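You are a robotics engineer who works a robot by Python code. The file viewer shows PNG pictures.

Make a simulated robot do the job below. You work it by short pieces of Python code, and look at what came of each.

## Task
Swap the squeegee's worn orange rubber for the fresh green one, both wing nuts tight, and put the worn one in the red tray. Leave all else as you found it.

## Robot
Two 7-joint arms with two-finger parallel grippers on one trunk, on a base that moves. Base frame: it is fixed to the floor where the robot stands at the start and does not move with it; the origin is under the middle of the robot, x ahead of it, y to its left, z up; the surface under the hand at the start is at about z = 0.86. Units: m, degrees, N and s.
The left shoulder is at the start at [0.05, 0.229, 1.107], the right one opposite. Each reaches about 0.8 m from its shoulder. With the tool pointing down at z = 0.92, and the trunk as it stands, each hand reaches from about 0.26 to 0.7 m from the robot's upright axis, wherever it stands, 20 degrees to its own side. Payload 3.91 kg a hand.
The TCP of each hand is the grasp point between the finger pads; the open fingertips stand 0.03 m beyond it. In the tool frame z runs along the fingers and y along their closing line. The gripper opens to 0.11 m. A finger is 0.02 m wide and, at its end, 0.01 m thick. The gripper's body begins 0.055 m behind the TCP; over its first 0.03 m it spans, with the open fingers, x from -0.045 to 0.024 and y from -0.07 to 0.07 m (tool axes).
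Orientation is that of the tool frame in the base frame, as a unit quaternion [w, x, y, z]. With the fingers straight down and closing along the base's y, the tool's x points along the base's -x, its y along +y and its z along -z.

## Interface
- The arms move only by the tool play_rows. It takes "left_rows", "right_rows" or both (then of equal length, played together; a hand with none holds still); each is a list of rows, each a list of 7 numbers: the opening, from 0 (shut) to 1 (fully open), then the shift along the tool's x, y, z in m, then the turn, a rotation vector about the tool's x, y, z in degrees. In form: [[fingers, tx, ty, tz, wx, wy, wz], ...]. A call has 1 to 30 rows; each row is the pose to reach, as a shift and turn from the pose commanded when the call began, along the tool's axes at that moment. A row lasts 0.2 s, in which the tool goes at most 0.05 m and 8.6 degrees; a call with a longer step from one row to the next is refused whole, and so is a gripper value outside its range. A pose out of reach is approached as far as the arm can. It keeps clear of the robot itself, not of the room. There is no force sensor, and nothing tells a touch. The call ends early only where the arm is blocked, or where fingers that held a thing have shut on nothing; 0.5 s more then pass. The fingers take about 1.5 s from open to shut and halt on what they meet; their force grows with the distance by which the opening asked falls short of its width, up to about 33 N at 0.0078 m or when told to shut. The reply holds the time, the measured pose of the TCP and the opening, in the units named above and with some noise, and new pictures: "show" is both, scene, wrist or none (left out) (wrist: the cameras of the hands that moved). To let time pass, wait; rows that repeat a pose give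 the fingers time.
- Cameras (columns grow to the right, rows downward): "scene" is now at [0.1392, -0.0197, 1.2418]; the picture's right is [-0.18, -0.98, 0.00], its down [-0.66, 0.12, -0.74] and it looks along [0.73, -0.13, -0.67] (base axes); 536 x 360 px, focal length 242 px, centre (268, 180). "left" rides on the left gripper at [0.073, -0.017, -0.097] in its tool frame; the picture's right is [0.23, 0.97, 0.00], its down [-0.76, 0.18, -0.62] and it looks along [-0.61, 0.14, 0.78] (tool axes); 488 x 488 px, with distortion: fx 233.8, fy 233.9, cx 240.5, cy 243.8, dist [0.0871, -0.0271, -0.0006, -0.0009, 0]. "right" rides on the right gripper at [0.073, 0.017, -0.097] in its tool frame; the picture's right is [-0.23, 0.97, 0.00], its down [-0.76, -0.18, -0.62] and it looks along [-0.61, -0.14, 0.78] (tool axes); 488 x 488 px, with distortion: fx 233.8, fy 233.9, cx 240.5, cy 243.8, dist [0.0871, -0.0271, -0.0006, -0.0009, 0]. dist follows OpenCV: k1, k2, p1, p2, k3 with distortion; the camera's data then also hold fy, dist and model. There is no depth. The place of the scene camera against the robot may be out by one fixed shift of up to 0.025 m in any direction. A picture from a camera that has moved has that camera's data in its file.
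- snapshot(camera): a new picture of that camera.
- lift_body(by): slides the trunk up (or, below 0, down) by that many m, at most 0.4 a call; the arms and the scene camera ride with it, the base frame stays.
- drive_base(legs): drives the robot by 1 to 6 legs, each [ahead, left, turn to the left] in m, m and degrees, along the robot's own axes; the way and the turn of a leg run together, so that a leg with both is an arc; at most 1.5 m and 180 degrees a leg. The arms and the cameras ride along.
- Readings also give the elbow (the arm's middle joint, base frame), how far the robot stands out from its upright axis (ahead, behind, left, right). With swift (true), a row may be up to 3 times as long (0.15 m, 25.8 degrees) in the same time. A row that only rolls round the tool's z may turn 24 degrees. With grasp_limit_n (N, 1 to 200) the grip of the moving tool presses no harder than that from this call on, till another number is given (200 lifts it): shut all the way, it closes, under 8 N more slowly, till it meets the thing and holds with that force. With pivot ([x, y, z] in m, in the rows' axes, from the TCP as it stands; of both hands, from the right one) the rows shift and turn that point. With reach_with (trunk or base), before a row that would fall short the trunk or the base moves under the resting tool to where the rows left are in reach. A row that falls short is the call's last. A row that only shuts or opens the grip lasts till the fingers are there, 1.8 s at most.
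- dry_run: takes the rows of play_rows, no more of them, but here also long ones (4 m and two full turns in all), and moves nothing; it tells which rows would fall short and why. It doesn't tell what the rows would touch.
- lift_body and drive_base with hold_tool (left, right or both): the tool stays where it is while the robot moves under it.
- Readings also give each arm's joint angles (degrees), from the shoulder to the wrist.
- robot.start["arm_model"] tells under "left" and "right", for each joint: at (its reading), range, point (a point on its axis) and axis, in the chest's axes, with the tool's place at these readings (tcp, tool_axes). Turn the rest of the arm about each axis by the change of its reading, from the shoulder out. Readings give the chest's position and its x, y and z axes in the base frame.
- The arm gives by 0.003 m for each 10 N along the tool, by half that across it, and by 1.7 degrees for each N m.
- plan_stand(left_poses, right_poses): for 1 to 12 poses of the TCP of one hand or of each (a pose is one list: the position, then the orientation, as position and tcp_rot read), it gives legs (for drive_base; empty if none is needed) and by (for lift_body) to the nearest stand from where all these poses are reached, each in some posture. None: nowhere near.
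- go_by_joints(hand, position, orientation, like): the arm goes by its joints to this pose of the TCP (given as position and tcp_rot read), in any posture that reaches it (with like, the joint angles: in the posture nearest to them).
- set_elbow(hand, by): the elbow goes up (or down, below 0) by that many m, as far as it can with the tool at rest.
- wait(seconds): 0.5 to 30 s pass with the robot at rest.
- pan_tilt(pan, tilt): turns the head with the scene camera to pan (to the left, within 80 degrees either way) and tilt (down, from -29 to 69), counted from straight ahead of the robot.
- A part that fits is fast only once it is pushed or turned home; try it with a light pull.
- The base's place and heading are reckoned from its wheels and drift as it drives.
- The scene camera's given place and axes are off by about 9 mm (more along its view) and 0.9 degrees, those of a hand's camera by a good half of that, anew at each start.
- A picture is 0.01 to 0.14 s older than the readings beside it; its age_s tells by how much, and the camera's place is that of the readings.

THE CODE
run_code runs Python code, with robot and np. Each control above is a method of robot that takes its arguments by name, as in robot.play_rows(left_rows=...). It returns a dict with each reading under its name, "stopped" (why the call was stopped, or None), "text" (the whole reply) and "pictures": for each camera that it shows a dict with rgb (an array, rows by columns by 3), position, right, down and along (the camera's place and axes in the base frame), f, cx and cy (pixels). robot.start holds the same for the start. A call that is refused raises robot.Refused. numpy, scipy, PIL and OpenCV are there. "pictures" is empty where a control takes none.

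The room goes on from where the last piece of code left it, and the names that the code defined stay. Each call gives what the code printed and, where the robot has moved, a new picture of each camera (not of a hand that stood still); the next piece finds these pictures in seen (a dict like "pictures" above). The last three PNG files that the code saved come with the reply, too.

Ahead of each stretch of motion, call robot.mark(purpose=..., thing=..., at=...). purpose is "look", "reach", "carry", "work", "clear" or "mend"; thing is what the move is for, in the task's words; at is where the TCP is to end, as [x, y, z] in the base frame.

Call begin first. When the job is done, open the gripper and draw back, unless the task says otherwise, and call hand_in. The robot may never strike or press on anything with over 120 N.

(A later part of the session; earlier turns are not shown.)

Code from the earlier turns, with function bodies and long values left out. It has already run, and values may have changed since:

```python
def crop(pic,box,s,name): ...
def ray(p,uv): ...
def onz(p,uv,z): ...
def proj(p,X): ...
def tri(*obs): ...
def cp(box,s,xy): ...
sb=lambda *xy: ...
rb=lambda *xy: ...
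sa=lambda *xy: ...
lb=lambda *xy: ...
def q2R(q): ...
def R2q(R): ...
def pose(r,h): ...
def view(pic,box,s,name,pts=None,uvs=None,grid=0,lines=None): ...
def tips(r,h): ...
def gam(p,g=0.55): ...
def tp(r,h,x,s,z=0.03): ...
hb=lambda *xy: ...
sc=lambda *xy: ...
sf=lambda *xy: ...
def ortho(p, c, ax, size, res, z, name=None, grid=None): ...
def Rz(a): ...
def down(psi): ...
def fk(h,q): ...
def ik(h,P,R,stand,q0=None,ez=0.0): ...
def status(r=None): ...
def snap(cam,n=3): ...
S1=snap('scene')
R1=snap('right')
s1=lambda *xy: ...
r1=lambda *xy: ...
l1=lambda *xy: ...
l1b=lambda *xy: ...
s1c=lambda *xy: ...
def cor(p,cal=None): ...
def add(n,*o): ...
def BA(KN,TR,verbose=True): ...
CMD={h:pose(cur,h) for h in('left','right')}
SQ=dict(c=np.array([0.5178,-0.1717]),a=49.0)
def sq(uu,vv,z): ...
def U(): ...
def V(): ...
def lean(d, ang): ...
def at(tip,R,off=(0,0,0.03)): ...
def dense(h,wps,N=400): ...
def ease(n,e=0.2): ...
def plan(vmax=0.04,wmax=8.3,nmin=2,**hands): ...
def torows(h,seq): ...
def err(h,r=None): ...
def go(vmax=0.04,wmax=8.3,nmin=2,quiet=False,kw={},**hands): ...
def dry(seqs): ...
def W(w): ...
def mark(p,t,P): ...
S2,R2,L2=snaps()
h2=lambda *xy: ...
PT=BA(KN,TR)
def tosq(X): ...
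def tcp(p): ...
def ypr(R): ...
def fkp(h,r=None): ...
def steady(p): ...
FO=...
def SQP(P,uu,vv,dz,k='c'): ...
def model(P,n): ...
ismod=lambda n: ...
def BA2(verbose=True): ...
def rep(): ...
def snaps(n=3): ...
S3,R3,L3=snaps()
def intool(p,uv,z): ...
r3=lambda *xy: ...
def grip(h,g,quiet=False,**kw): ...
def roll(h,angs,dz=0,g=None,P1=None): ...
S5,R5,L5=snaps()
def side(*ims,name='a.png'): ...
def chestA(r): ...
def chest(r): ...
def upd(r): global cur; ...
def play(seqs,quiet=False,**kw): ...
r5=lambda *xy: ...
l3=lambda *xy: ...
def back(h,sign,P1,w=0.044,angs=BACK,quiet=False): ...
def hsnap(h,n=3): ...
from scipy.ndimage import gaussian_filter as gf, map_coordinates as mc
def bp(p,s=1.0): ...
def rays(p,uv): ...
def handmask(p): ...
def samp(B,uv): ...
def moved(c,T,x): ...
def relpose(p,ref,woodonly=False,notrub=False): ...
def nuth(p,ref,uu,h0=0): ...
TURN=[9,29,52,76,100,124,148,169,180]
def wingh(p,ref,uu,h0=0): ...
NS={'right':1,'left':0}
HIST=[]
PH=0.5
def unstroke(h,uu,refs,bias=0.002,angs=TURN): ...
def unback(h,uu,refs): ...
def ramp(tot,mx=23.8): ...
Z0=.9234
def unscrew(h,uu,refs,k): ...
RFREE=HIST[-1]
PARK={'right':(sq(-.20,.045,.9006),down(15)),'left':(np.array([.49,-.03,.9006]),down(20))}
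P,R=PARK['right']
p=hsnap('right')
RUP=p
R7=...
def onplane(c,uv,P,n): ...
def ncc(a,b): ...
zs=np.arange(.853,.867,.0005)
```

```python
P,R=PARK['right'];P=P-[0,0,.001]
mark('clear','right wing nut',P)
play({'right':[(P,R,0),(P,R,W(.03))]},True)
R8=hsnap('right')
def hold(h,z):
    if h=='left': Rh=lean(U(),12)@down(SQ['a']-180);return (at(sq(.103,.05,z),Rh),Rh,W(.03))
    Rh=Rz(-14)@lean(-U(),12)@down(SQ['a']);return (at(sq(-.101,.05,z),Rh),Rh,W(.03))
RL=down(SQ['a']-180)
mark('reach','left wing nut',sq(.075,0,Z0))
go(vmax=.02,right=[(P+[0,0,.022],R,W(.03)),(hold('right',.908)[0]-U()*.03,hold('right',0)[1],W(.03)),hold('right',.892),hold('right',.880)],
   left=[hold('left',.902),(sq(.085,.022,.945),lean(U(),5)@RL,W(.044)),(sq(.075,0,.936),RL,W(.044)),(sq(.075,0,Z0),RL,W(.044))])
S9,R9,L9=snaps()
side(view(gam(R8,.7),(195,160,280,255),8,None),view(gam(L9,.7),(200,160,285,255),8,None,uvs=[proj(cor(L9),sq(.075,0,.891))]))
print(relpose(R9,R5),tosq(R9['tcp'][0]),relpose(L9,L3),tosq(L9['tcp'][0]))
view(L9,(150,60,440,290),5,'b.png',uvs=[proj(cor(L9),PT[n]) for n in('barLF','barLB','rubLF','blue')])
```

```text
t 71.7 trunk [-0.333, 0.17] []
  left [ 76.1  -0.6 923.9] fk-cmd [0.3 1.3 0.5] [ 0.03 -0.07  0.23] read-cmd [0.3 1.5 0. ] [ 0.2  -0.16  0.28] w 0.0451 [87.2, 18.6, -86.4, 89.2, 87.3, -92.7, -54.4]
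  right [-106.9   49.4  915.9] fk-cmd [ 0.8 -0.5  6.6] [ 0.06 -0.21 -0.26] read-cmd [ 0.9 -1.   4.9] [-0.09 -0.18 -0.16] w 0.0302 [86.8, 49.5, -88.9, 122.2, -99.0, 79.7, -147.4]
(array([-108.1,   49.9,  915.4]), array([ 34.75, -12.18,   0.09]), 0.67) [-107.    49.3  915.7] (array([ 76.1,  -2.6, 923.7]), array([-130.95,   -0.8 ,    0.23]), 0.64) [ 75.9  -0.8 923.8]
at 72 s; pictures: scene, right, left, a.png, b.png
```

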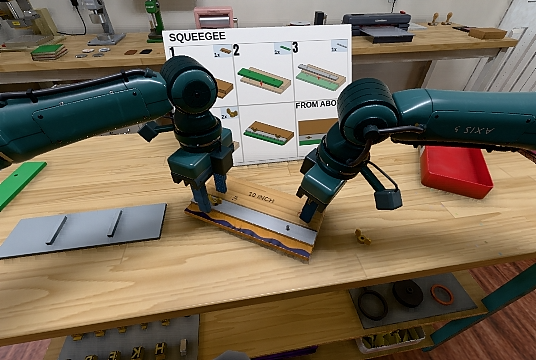

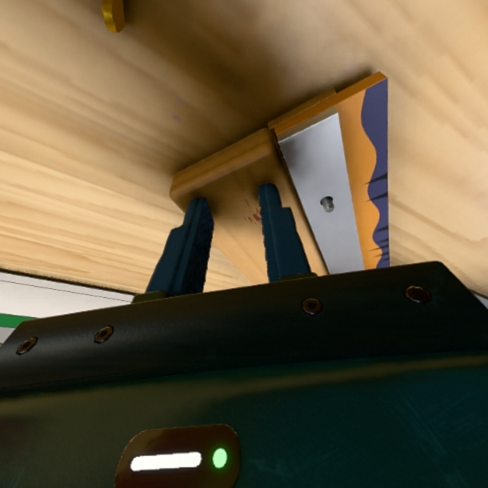

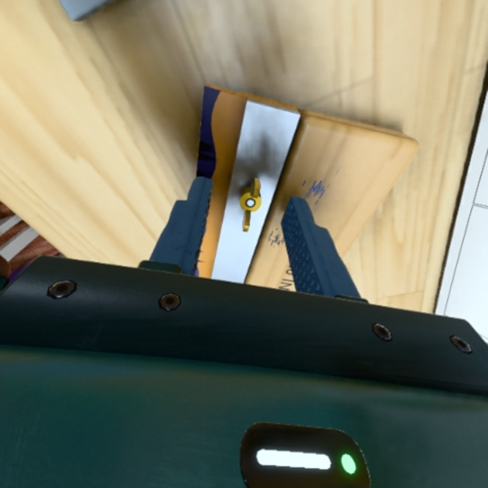

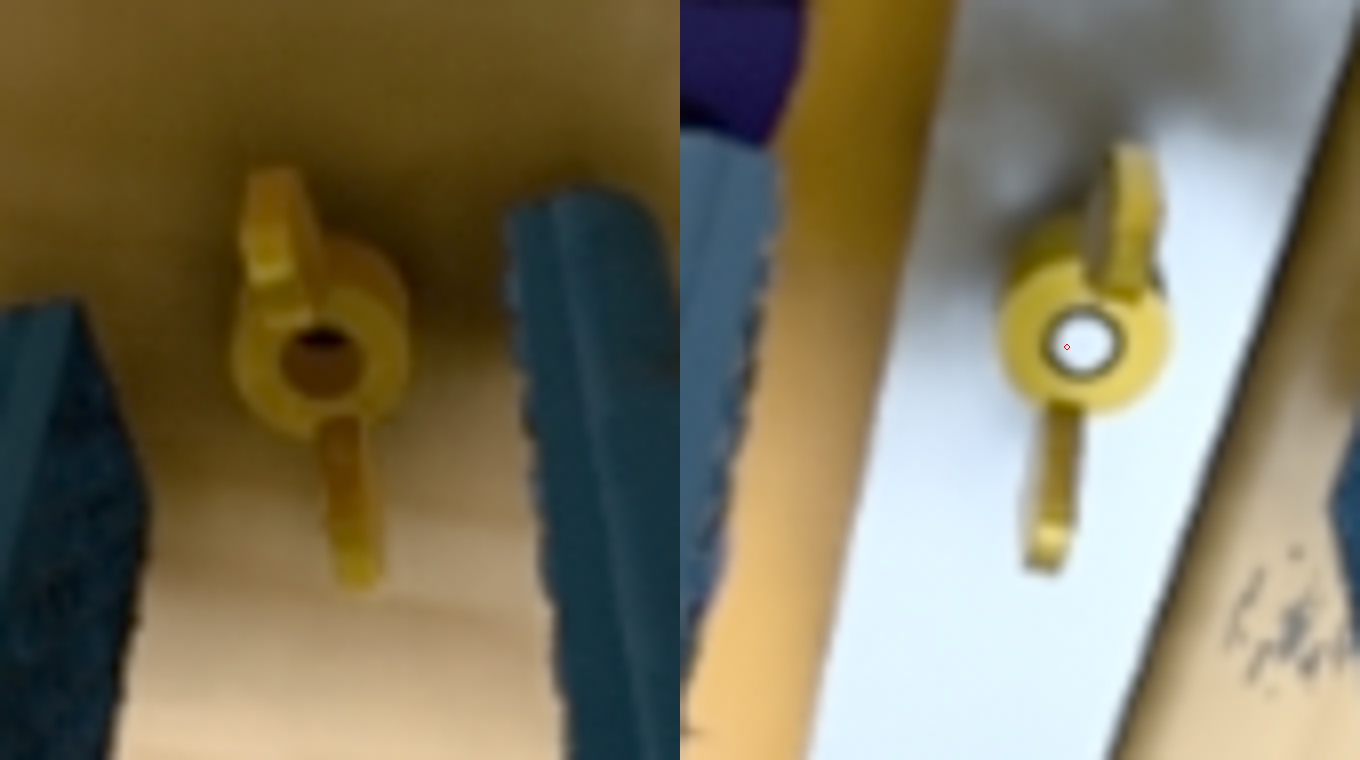

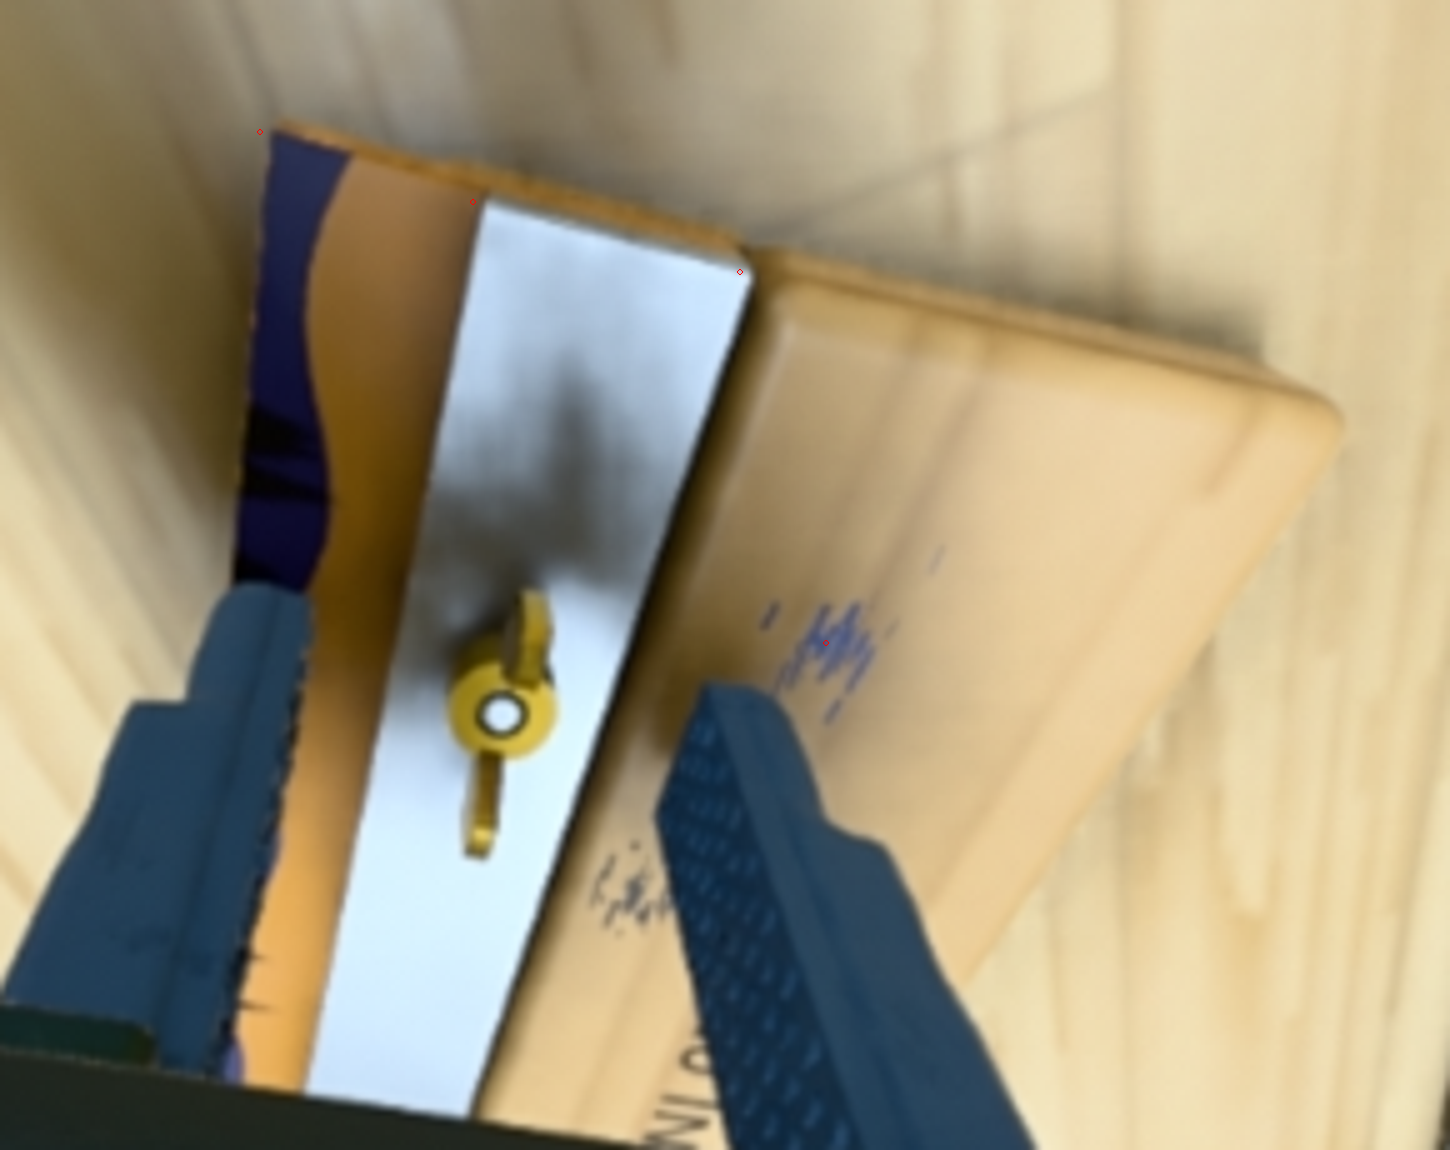

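```python
l9=lambda *xy:cp((150,60),5,xy)
for xy in((312,598),(706,683),(655,815)): print(intool(L9,l9(*xy),.03))
print('nut',intool(L9,l9(502,714),.9238-.8905))
print('parked',intool(R8,cp((195,160),8,(321,361)),.0315),tosq(R8['tcp'][0]),tosq(R8['rd']['cmd']['right'][0]))
# did the holder move against the bench? compare scene views
c=sq(-.02,.03,0)[:2]
a=ortho(cor(S1),c,SQ['a']-180,(.32,.2),.0004,.882,None,.025);b=ortho(cor(S9),c,SQ['a']-180,(.32,.2),.0004,.882,None,.025);side(a,b)
c=sq(.12,.03,0)[:2]
side(*[ortho(cor(p),c,SQ['a']-180,(.14,.16),.00025,z,None,.02) for p,z in((L2,.8595),(L3,.8595),(L9,.8595))],name='b.png')
view(R9,(250,60,400,240),7,'c.png',uvs=[proj(cor(R9),PT[n]) for n in('barRF','barRB','rubRF','nutR')])
```

```text
[ 10.764  -23.0635  30.    ]
[10.3405 24.0757 30.    ]
[-8.8709 24.2581 30.    ]
nut [-0.6151  1.9477 33.3   ]
parked [ 0.2924  0.1661 31.5   ] [-200.6   45.8  899.6] [-200.    45.   899.6]
at 72 s; pictures: a.png, b.png, c.png
```

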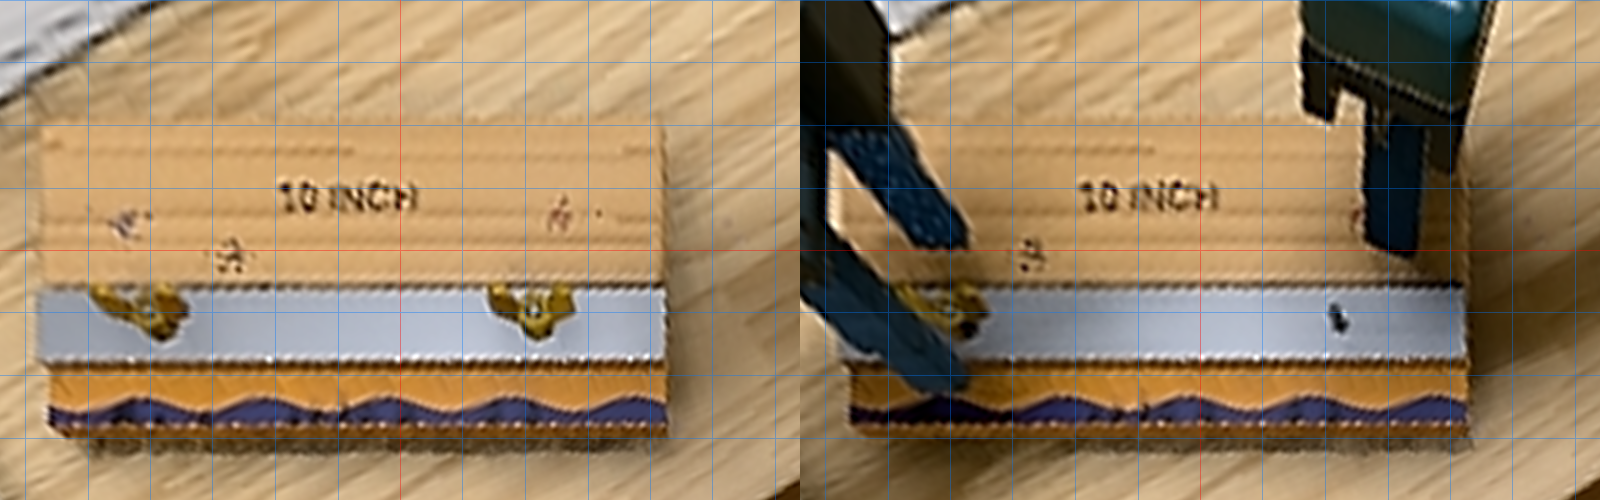

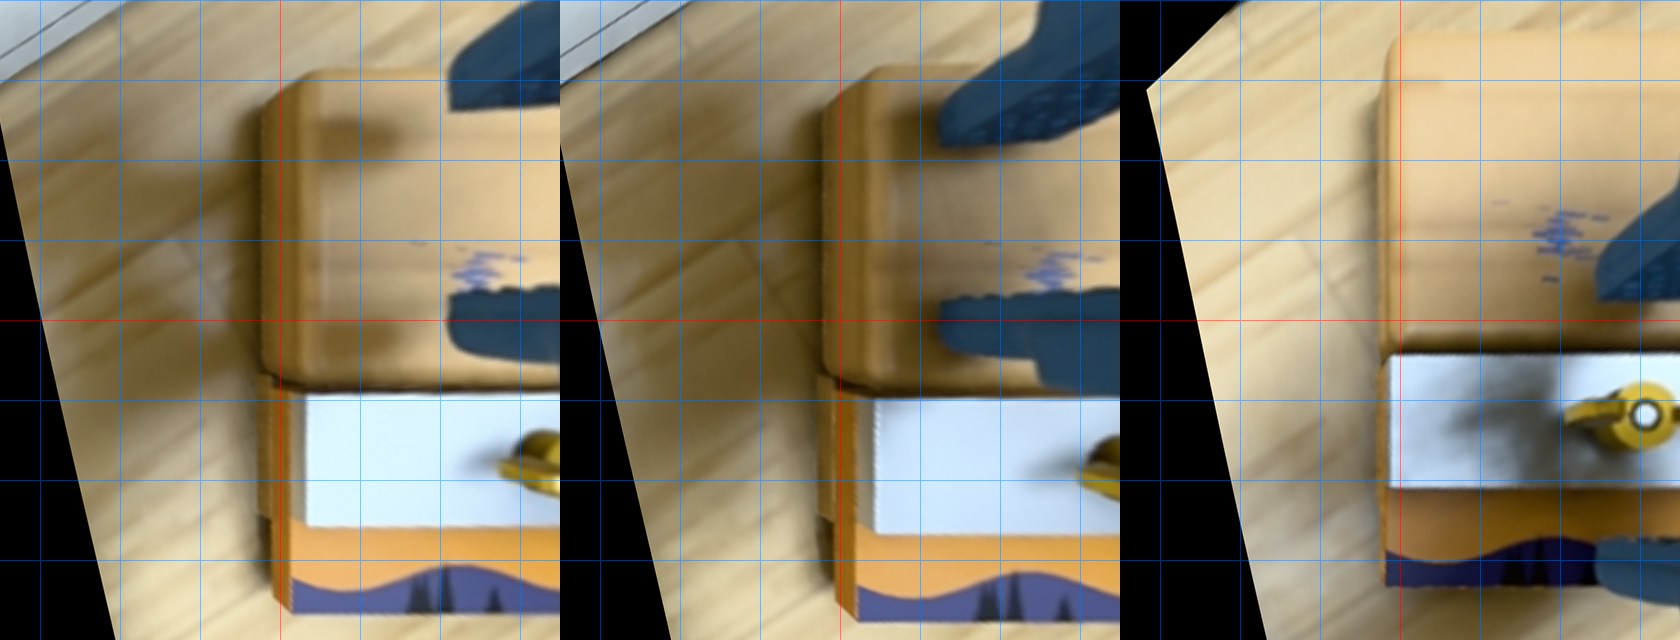

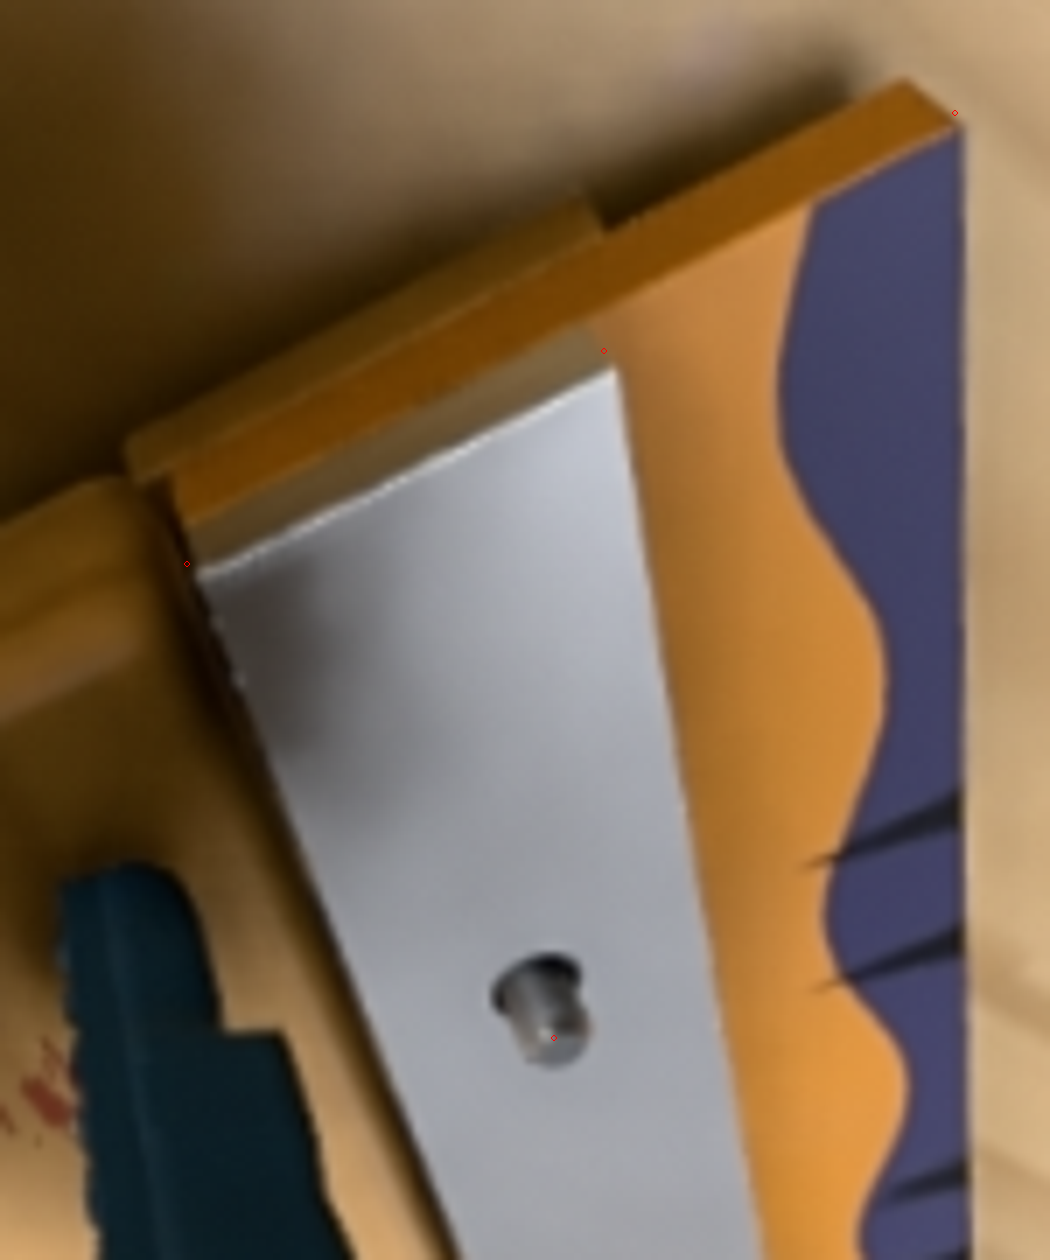

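```python
ST={'right':(-.075,0.0002),'left':(.0748,.0008)}
mark('work','left wing nut',sq(.075,0,.93))
P=sq(*ST['left'],Z0)
play({'left':[(P,RL,W(.03)),(P,RL,0)]})
L10=hsnap('left')
if cur['left_grip_width']<.005:
    play({'left':roll('left',[5,13,25,42,63,86,109,132,154,171,180],dz=0.0005)});NS['left']=1
    L11=hsnap('left')
    side(*[view(gam(p,.7),(220,165,280,245),8,None) for p in(L9,L10,L11)])
    view(L11,(80,60,380,290),5,'b.png',uvs=[proj(cor(L11),PT[n]) for n in('barLF','barLB','rubLF','blue','blk')])
    print(relpose(L10,L9),tosq(L10['tcp'][0]),relpose(L11,L9),tosq(L11['tcp'][0]))
```

```text
t 73.5 trunk [-0.333, 0.17] []
  left [ 74.7   0.4 924.6] fk-cmd [-0.3  0.2  1.2] [ 0.03 -0.26  0.14] read-cmd [-1.8 -0.9  1.2] [ 0.14 -0.31  0.28] w 0.0025 [87.3, 18.3, -86.4, 89.1, 87.2, -92.7, -54.3]
  right [-106.7   49.4  915.8] fk-cmd [ 0.9 -0.3  6.5] [ 0.06 -0.21 -0.26] read-cmd [ 0.9 -1.   4.9] [-0.09 -0.18 -0.16] w 0.0302 [86.8, 49.5, -88.9, 122.2, -99.0, 79.7, -147.4]
t 76.1 trunk [-0.333, 0.17] []
  left [ 75.1   0.  924.8] fk-cmd [-0.4  0.7  0.9] [0.06 0.11 0.07] read-cmd [-1.6 -0.9  1.2] [0.06 0.15 0.13] w 0.0025 [84.9, 18.1, -83.3, 88.8, 85.2, -95.1, 125.2]
  right [-106.9   49.1  915.4] fk-cmd [ 0.6 -0.3  6. ] [ 0.07 -0.16 -0.24] read-cmd [ 1.  -0.9  4.9] [-0.09 -0.18 -0.16] w 0.0302 [86.7, 49.5, -89.0, 122.2, -99.1, 79.6, -147.4]
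(array([ 75. ,   0.7, 924.5]), array([-131.05,    0.19,   -0.21]), 0.28) [ 74.4   0.2 924.7] (array([ 74. ,   2.3, 926.2]), array([48.94,  0.25,  0.21]), 0.39) [ 74.6  -0.1 925. ]
at 76 s; pictures: scene, left, a.png, b.png
```

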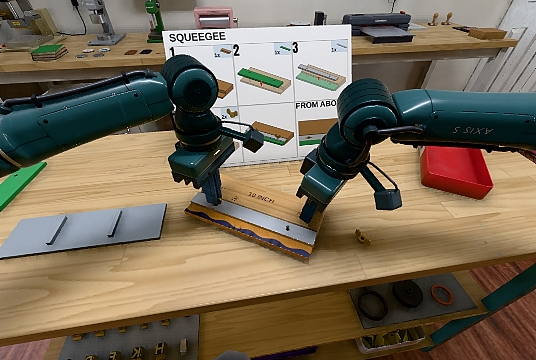

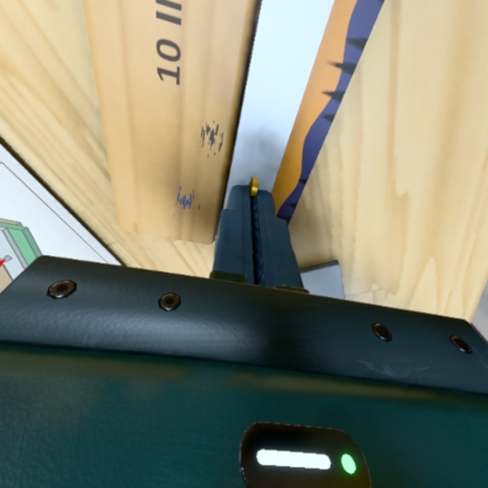

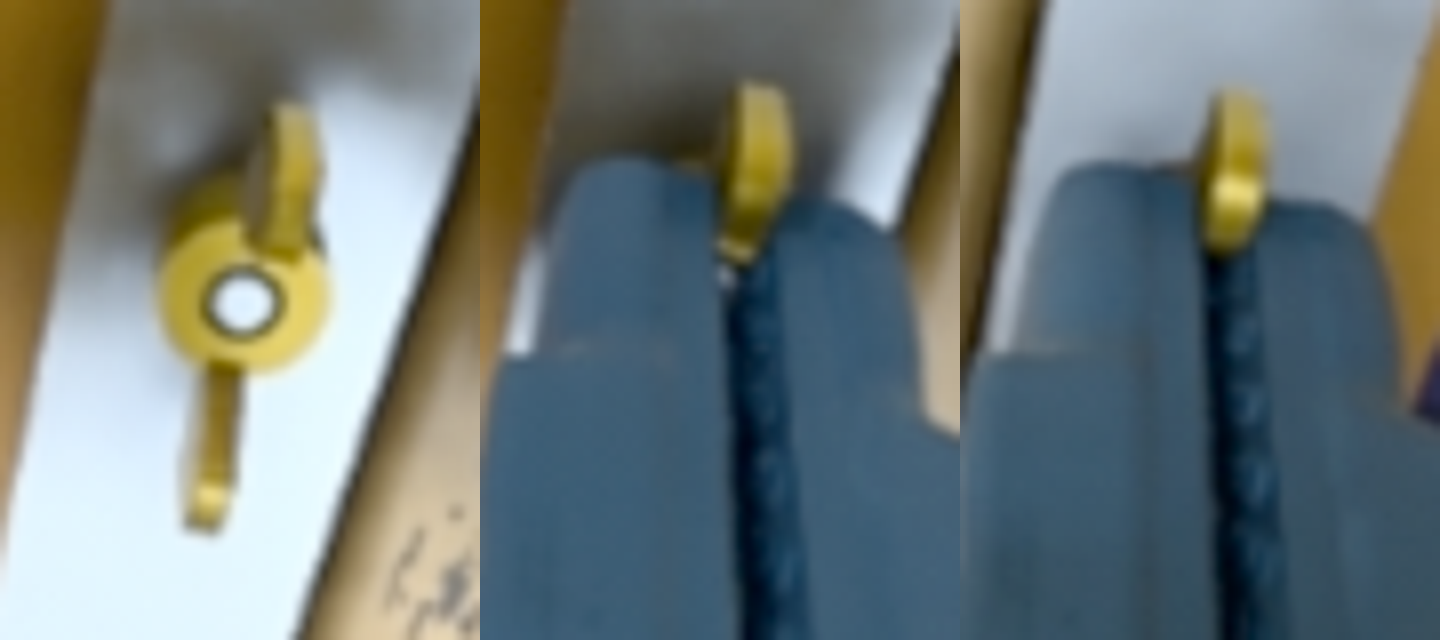

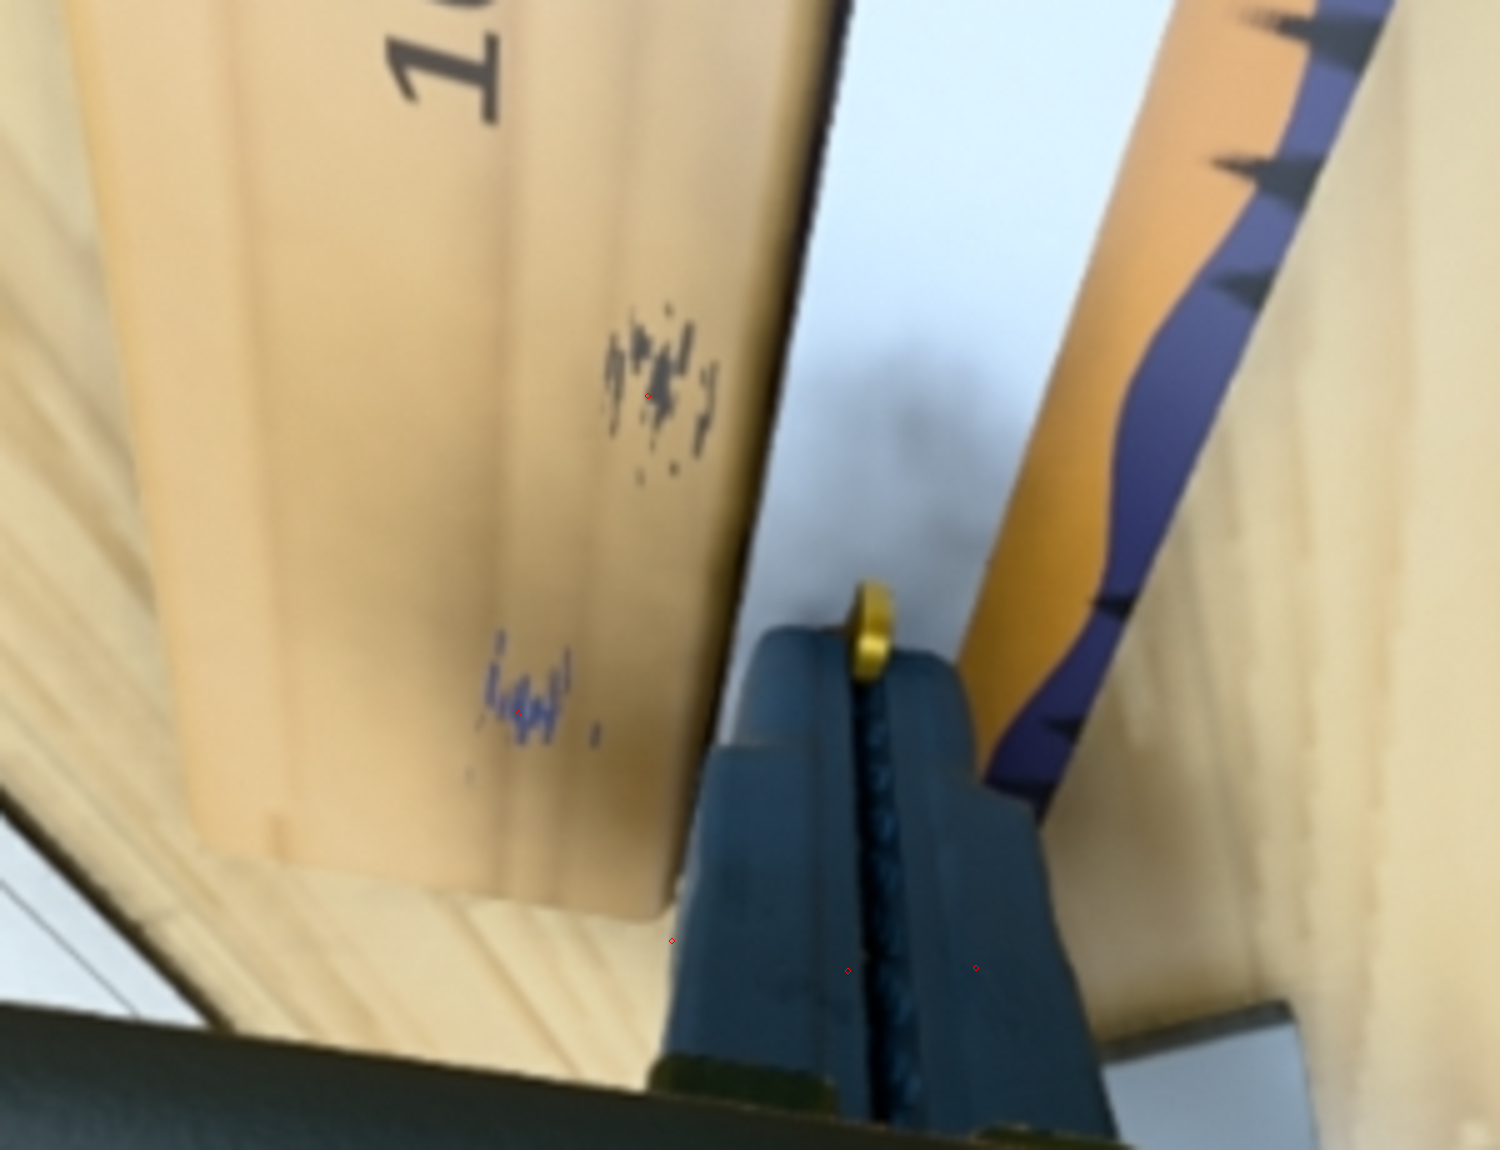

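```python
l11=lambda *xy:cp((80,60),5,xy);r9=lambda *xy:cp((250,60),7,xy)
add('blk',(L9,l9(636,897)),(L11,l11(660,380)));add('blue',(L9,l9(835,640)),(L11,l11(522,710)))
add('m1',(L9,l9(769,616)),(L11,l11(596,737)));add('m2',(L9,l9(635,847)),(L11,l11(674,468)))
add('m3',(L9,l9(936,560)),(L11,l11(469,775)),(L3,l3(820,632)),(L2,h2(689,532)));add('m4',(L9,l9(835,713)),(L11,l11(501,642)),(L3,l3(770,735)),(L2,h2(644,633)))
add('nutL',(L9,l9(502,714)));add('barLF',(L9,l9(486,199)));add('barLB',(L9,l9(754,271)));add('rubLF',(L9,l9(272,128)))
FO+=[(L9,l9(312,598),L9,1,-1),(L9,l9(706,683),L9,1,1),(L9,l9(655,815),L9,-1,1)]
BA2(False)
print(tosq(PT['nutL']),tosq(PT['nutR']),intool(L9,l9(502,714),.9238-.8905),relpose(L10,L9),relpose(L11,L9),relpose(R5,R3))
L11['h']=.5
```

```text
scene [-0.0139  0.0135  0.0063] [-0.4327  1.0426  0.56  ]
left [-0.0027  0.0021  0.0056] [-0.6658 -0.9494  0.3389]
right [0.0046 0.0012 0.0021] [-0.5047 -0.2609 -0.5518]
{'fx': (0.0095, 0.0002), 'fy': (0.0008, 0.0002), 'fz': (0.03, 0.0005), 'cx': (0.5184, 0.0001), 'cy': (-0.1724, 0.0001), 'ca': (0.8529, 0.0009), 'zb': (0.8821, 0.0006), 'hs': (0.0078, 0.0003), 'us': (0.0748, 0.0002), 'ul': (0.1247, 0.0001), 'vb': (0.014, 0.0001), 'vr': (0.0358, 0.0002), 'tb': (0.0062, 0.0003), 'zp': (0.8622, 0.0013)} 48.867841826725
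[ 74.5   0.2 890. ] [-75.1   0.1 890. ] [-1.0851  1.1136 33.3   ] (array([ 75. ,   0.7, 924.5]), array([-131.04,    0.22,   -0.23]), 0.28) (array([ 73.3,   0.6, 926.1]), array([48.89,  0.11,  0.16]), 0.4) (array([-74.6,   0.1, 923.8]), array([48.65,  0.12, -0.09]), 0.72)
at 76 s; pictures: none, as the robot has not moved
```

```python
ST={'right':(-.075,0.0002),'left':(.0746,.0006)}
Z0=.9231
def unstroke(h,uu,refs,angs=TURN):
    n=NS[h]+1;bias=.002 if n>=8 else .0003
    play({h:[(CMD[h][0],CMD[h][1],0)]+roll(h,angs,g=0,P1=sq(*ST[h],Z0+PH*n/1000+bias))},True);NS[h]=n
    p=hsnap(h);HIST.append(p);a=relpose(p,refs[1]);b=wingh(p,refs[1],uu,n*PH)
    print(n,'end',a,'cmd',round(CMD[h][0][2]*1000,1),'fk',tosq(fkp(h)[0])[2],'wing',b,'w',cur[h+'_grip_width']);return b[0]
def unback(h,uu,refs):
    n=NS[h];back(h,-1,sq(*ST[h],Z0+PH*n/1000),quiet=True)
    p=hsnap(h);HIST.append(p);a=relpose(p,refs[0]);b=nuth(p,refs[0],uu,n*PH);print(n,'   open',a,'nut',b);return b[0]
while NS['left']<9:
    x=unback('left',.075,(L9,L11))
    if abs(x-NS['left']*PH)>.9: print('HEIGHT?');break
    x=unstroke('left',.075,(L9,L11))
    if cur['left_grip_width']>.005: print('HUB');break
    if NS['left']>=8 and x>NS['left']*PH+1: print('FREE?');break
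rep()
side(*[view(gam(p,.7),(220,165,280,245),7,None) for p in HIST[-4:]])
```

```text
1    open (array([ 74.5,  -0.4, 923.7]), array([-131.43,    0.04,    0.  ]), 0.22) nut (0.65, 0.97)
2 end (array([ 74.8,  -0.1, 924.3]), array([48.82, -0.13,  0.08]), 0.11) cmd 924.4 fk 924.3 wing (3.3, 0.99) w 0.0025
2    open (array([ 74.6,   1. , 924.5]), array([-131.45,   -0.08,   -0.25]), 0.24) nut (1.0, 0.93)
3 end (array([ 75.1,  -0.2, 925.3]), array([48.84, -0.17,  0.03]), 0.12) cmd 924.9 fk 925.3 wing (4.0, 0.99) w 0.0025
3    open (array([ 74.2,  -0.1, 925.5]), array([-131.56,    0.23,    0.02]), 0.25) nut (1.25, 0.94)
4 end (array([ 74.7,  -0. , 926. ]), array([48.91, -0.04,  0.28]), 0.16) cmd 925.4 fk 925.9 wing (4.4, 0.99) w 0.0024
4    open (array([ 75. ,   0.4, 925.6]), array([-131.38,   -0.18,    0.16]), 0.25) nut (1.75, 0.95)
5 end (array([ 74.9,  -0.1, 926.6]), array([49.06, -0.27,  0.21]), 0.15) cmd 925.9 fk 926.5 wing (4.8, 0.99) w 0.0025
5    open (array([ 74.4,   0.9, 926. ]), array([-131.29,   -0.04,    0.09]), 0.23) nut (2.25, 0.92)
6 end (array([ 74.5,  -0.2, 926.2]), array([48.71, -0.11, -0.06]), 0.17) cmd 926.4 fk 926.4 wing (5.5, 0.98) w 0.0023
6    open (array([ 74.8,   0.3, 926.2]), array([-131.35,   -0.09,   -0.11]), 0.24) nut (2.85, 0.88)
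7 end (array([ 75.3,  -0.1, 926.2]), array([48.84, -0.11,  0.26]), 0.15) cmd 926.9 fk 925.8 wing (6.25, 0.98) w 0.0025
7    open (array([ 74.3,   0.8, 926.6]), array([-131.42,   -0.26,   -0.11]), 0.23) nut (3.15, 0.91)
8 end (array([ 75.1,  -0.1, 927.3]), array([48.99, -0.17,  0.17]), 0.15) cmd 929.1 fk 927.6 wing (6.65, 0.98) w 0.0024
FREE?
t 119.6 trunk [-0.333, 0.17] []
  left [ 76.3  -0.2 927.6] fk-cmd [ 0.6  1.8 -1.5] [0.41 0.05 0.22] read-cmd [ 0.7  1.7 -1.6] [ 0.41 -0.07  0.23] w 0.0024 [85.4, 18.1, -83.6, 88.8, 85.5, -95.3, 125.4]
  right [-106.1   49.7  915.8] fk-cmd [ 1.5 -0.1  6.4] [ 0.11 -0.29 -0.24] read-cmd [ 1.6 -0.5  6.8] [ 0.09 -0.36 -0.16] w 0.0302 [87.3, 49.5, -89.8, 122.2, -99.1, 79.0, -147.3]
at 120 s; pictures: scene, left, a.png
```

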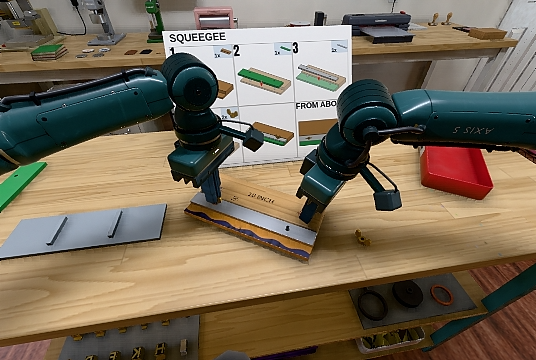

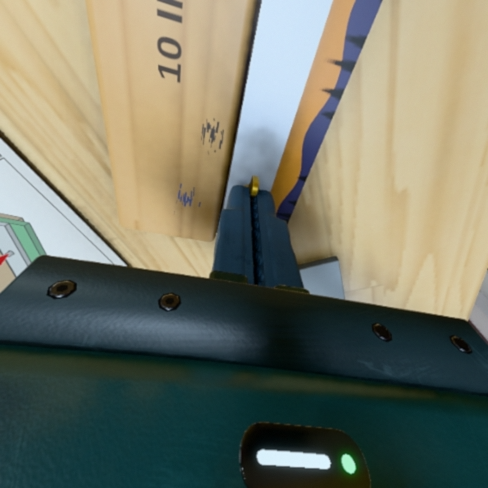

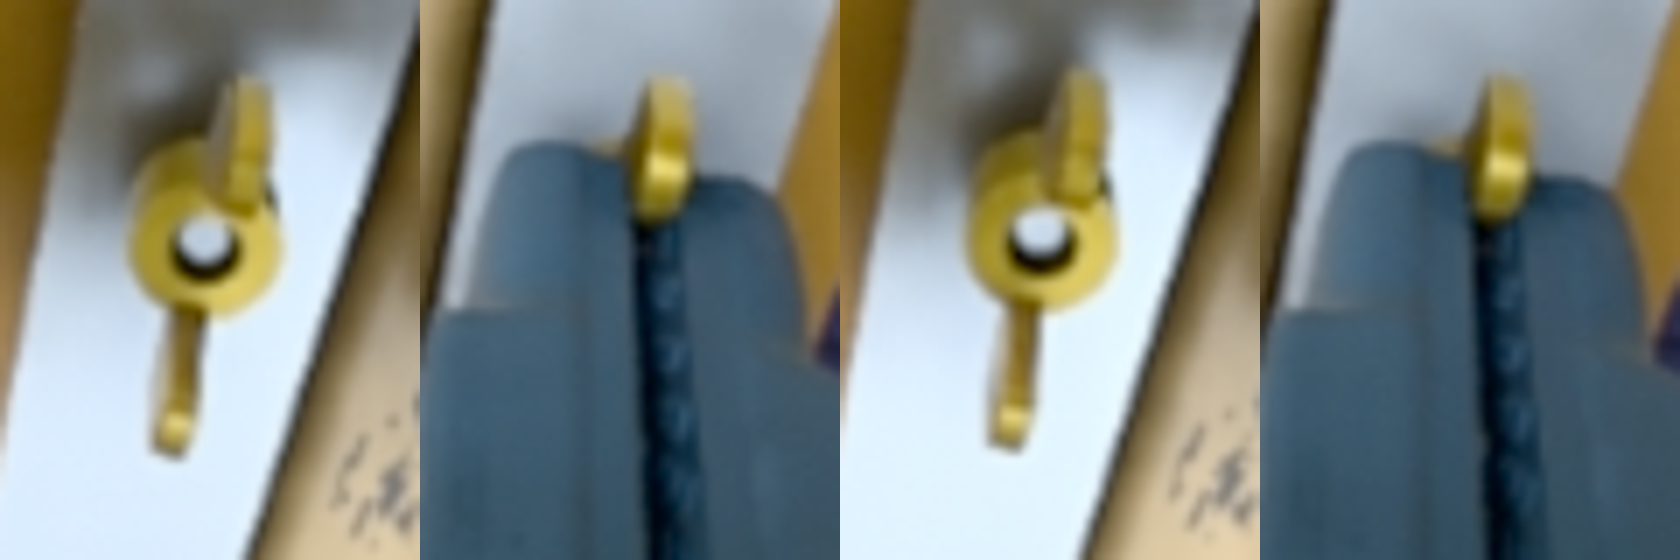

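```python
unback('left',.075,(L9,L11));unstroke('left',.075,(L9,L11));rep()
LFREE=HIST[-1]
```

```text
8    open (array([ 74.9,   1. , 927.3]), array([-131.58,   -0.42,   -0.17]), 0.24) nut (3.7, 0.91)
9 end (array([ 74.5,  -0.1, 929.4]), array([48.92, -0.54, -0.04]), 0.17) cmd 929.6 fk 929.7 wing (6.95, 0.95) w 0.0021
t 125.7 trunk [-0.333, 0.17] []
  left [ 76.   -0.3 929.7] fk-cmd [0.3 1.6 0.1] [ 0.32 -0.4   0.21] read-cmd [-0.5  1.4 -0.3] [ 0.4  -0.32  0.03] w 0.0021 [85.9, 18.2, -83.7, 89.2, 85.6, -95.2, 125.7]
  right [-106.1   49.4  915.7] fk-cmd [1.3 0.1 6.3] [ 0.12 -0.27 -0.16] read-cmd [ 1.6 -0.4  6.7] [ 0.09 -0.36 -0.16] w 0.0302 [87.4, 49.5, -89.7, 122.2, -98.9, 79.1, -147.4]
at 126 s; pictures: scene
```

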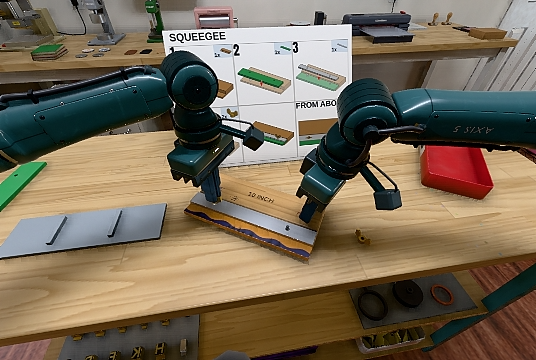

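```python
side(*[view(gam(p,.7),(225,165,275,235),11,None) for p in HIST[-3:]])
S12=snap('scene');view(gam(S12,.7),(185,170,255,225),14,'b.png')
```

```text
at 126 s; pictures: a.png, b.png
```

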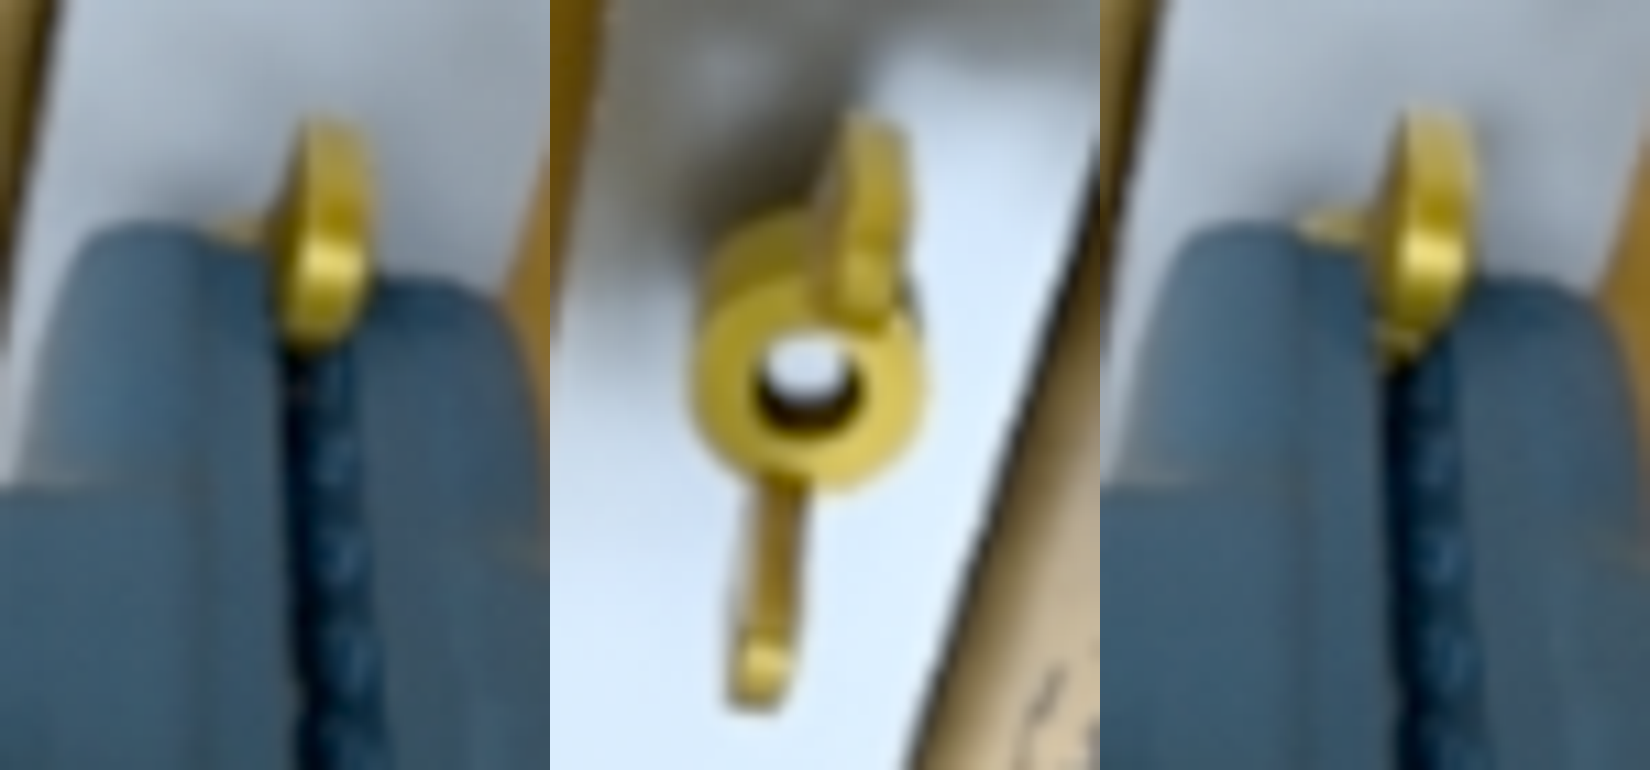

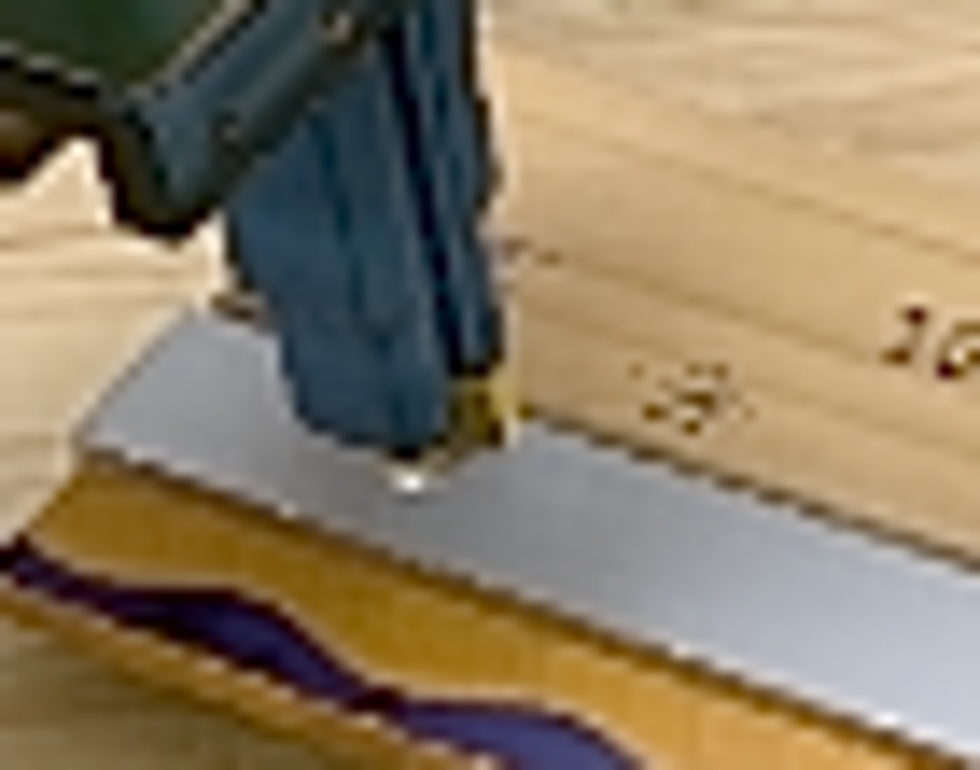

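```python
def inhand(p,ref,box):
    a=bp(ref)[box[1]:box[3],box[0]:box[2]];a=a[...,0]-a[...,2];B=bp(p);B=B[...,0]-B[...,2];jj,ii=np.mgrid[box[1]:box[3],box[0]:box[2]];best=(-1,)
    for dx in np.arange(-2,2.1,.2):
        for dy in np.arange(-4,4.1,.1):
            best=max(best,(np.corrcoef(a.ravel(),mc(B,[jj+dy,ii+dx],order=1).ravel())[0,1],dx,dy))
    return np.round(best,2)
PARK['left']=(np.array([.49,-.03,.9008]),down(20))
P,R=PARK['left'];mark('carry','left wing nut',P)
play({'left':[(sq(*ST['left'],.932),CMD['left'][1],0)]})
p=hsnap('left');print(relpose(p,L11));s=inhand(p,LFREE,(248,171,263,195));print(s)
side(*[view(gam(q,.7),(225,165,275,235),11,None) for q in (LFREE,p)])
```

```text
t 126.3 trunk [-0.333, 0.17] []
  left [ 74.2  -0.9 931.8] fk-cmd [-1.4  0.6 -0.2] [ 0.14 -0.27 -0.21] read-cmd [-1.5  0.5  0. ] [ 0.09 -0.21 -0.23] w 0.0021 [86.0, 18.2, -83.5, 89.4, 85.9, -95.3, 125.5]
  right [-106.    49.6  915.9] fk-cmd [1.5 0.1 6.6] [ 0.18 -0.41 -0.15] read-cmd [ 1.6 -0.4  6.7] [ 0.12 -0.47 -0.16] w 0.0302 [87.4, 49.5, -89.7, 122.2, -99.0, 79.0, -147.4]
(array([ 72.9,  -0.6, 931.9]), array([48.66, -0.33, -0.1 ]), 0.25)
[ 1.  -0.   0.1]
at 126 s; pictures: scene, a.png
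```

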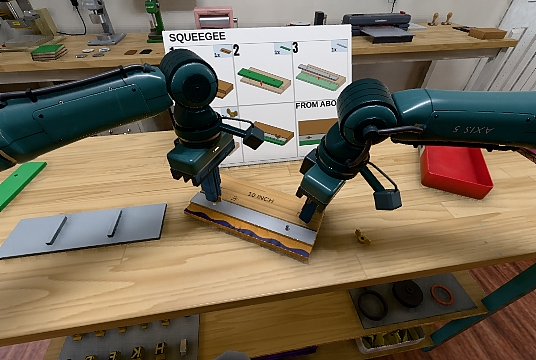

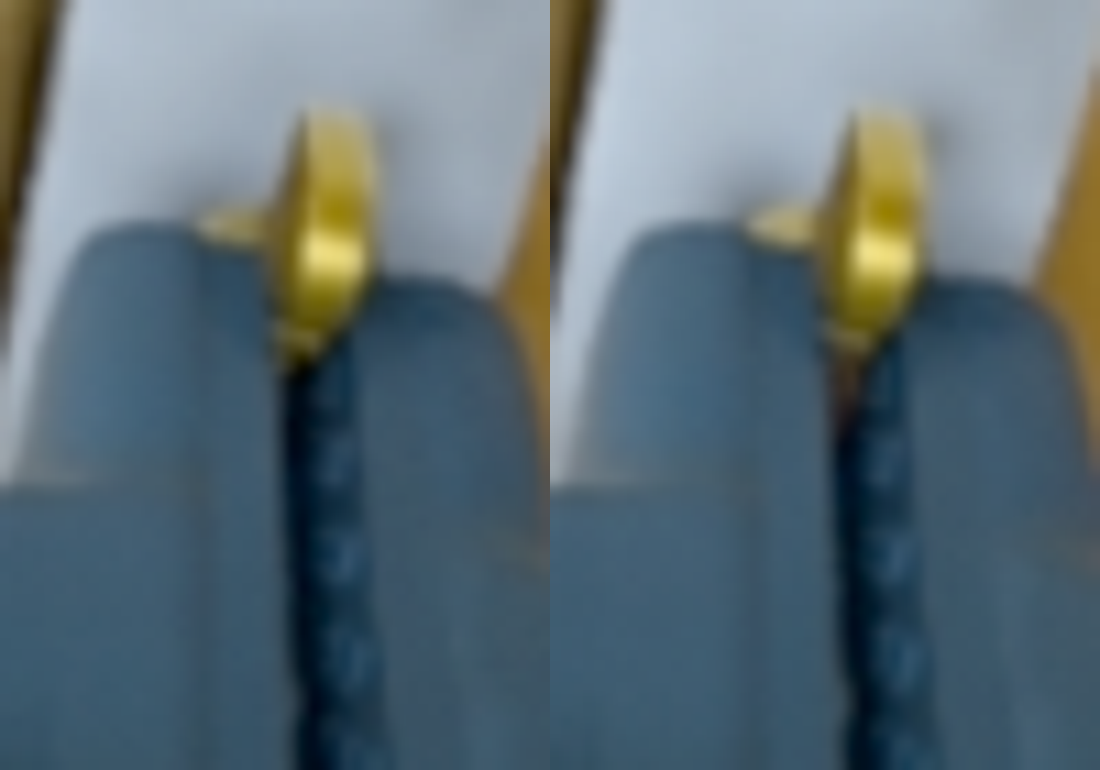

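```python
PARK['left']=(np.array([.485,-.035,.901]),down(-25))
P,R=PARK['left'];mark('carry','left wing nut',P)
go(vmax=.03,left=[(sq(*ST['left'],.942),down(47),0),(sq(.078,-.05,.946),down(15),0),(P+[0,0,.016],down(-20),0),(P,R,0)])
mark('clear','left wing nut',P)
grip('left',W(.022),True);L13=hsnap('left')
def pinch(h,gap,vv,z):
    s=1 if h=='left' else -1
    Rh=lean(s*U(),6)@down(SQ['a']-(180 if s>0 else 0));return (at(sq(s*(.125+gap),vv-.009,z),Rh,(-.0098,0,.03)),Rh,W(.022))
mark('reach','worn orange rubber',pinch('left',.007,0,.871)[0])
go(vmax=.03,left=[(P+[0,0,.021],R,W(.022)),(sq(.125,-.075,.932),down(-75),W(.022)),pinch('left',.012,-.005,.892),pinch('left',.007,0,.871)],
   right=[hold('right',.897),pinch('right',.010,.008,.895),pinch('right',.007,0,.871)])
S14,R14,L14=snaps()
side(view(gam(L13,.7),(215,165,285,245),7,None),view(gam(S14,.7),(150,170,330,280),6,None))
side(view(gam(R14,.7),(130,140,350,300),4,None,uvs=[proj(cor(R14),PT[n]) for n in('barRF','barRB','rubRF')]),view(gam(L14,.7),(130,140,350,300),4,None,uvs=[proj(cor(L14),PT[n]) for n in('barLF','barLB','rubLF')]),name='b.png')
```

```text
t 128.9 trunk [-0.333, 0.17] []
  left [  81.2 -115.7  900.8] fk-cmd [-0.4  0.2 -0.2] [ 0.15 -0.12 -0.04] read-cmd [-1.1 -0.9 -0.9] [ 0.2  -0.16  0.18] w 0.0021 [81.7, 36.1, -85.9, 117.2, 83.6, -92.5, 61.7]
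  right [-106.1   49.6  915.9] fk-cmd [ 1.4 -0.   6.5] [ 0.14 -0.38 -0.21] read-cmd [ 1.6 -0.4  6.7] [ 0.12 -0.47 -0.16] w 0.0302 [87.1, 49.5, -89.9, 122.2, -99.4, 78.8, -147.3]
t 134.5 trunk [-0.333, 0.17] []
  left [145.  -10.8 900.5] fk-cmd [-1.3  1.2  0.6] [ 0.35 -0.05 -0.04] read-cmd [-0.9  0.6  0.8] [ 0.25 -0.09 -0.04] w 0.0217 [83.5, 27.2, -84.8, 85.1, 89.4, -89.7, -67.5]
  right [-144.    -9.2  900.2] fk-cmd [0.5 0.8 0.4] [ 0.14 -0.05  0.04] read-cmd [ 0.7  0.8 -0.3] [ 0.16  0.03 -0.03] w 0.0218 [87.2, 49.9, -92.4, 132.3, -97.2, 82.4, -152.2]
at 135 s; pictures: scene, right, left, a.png, b.png
```

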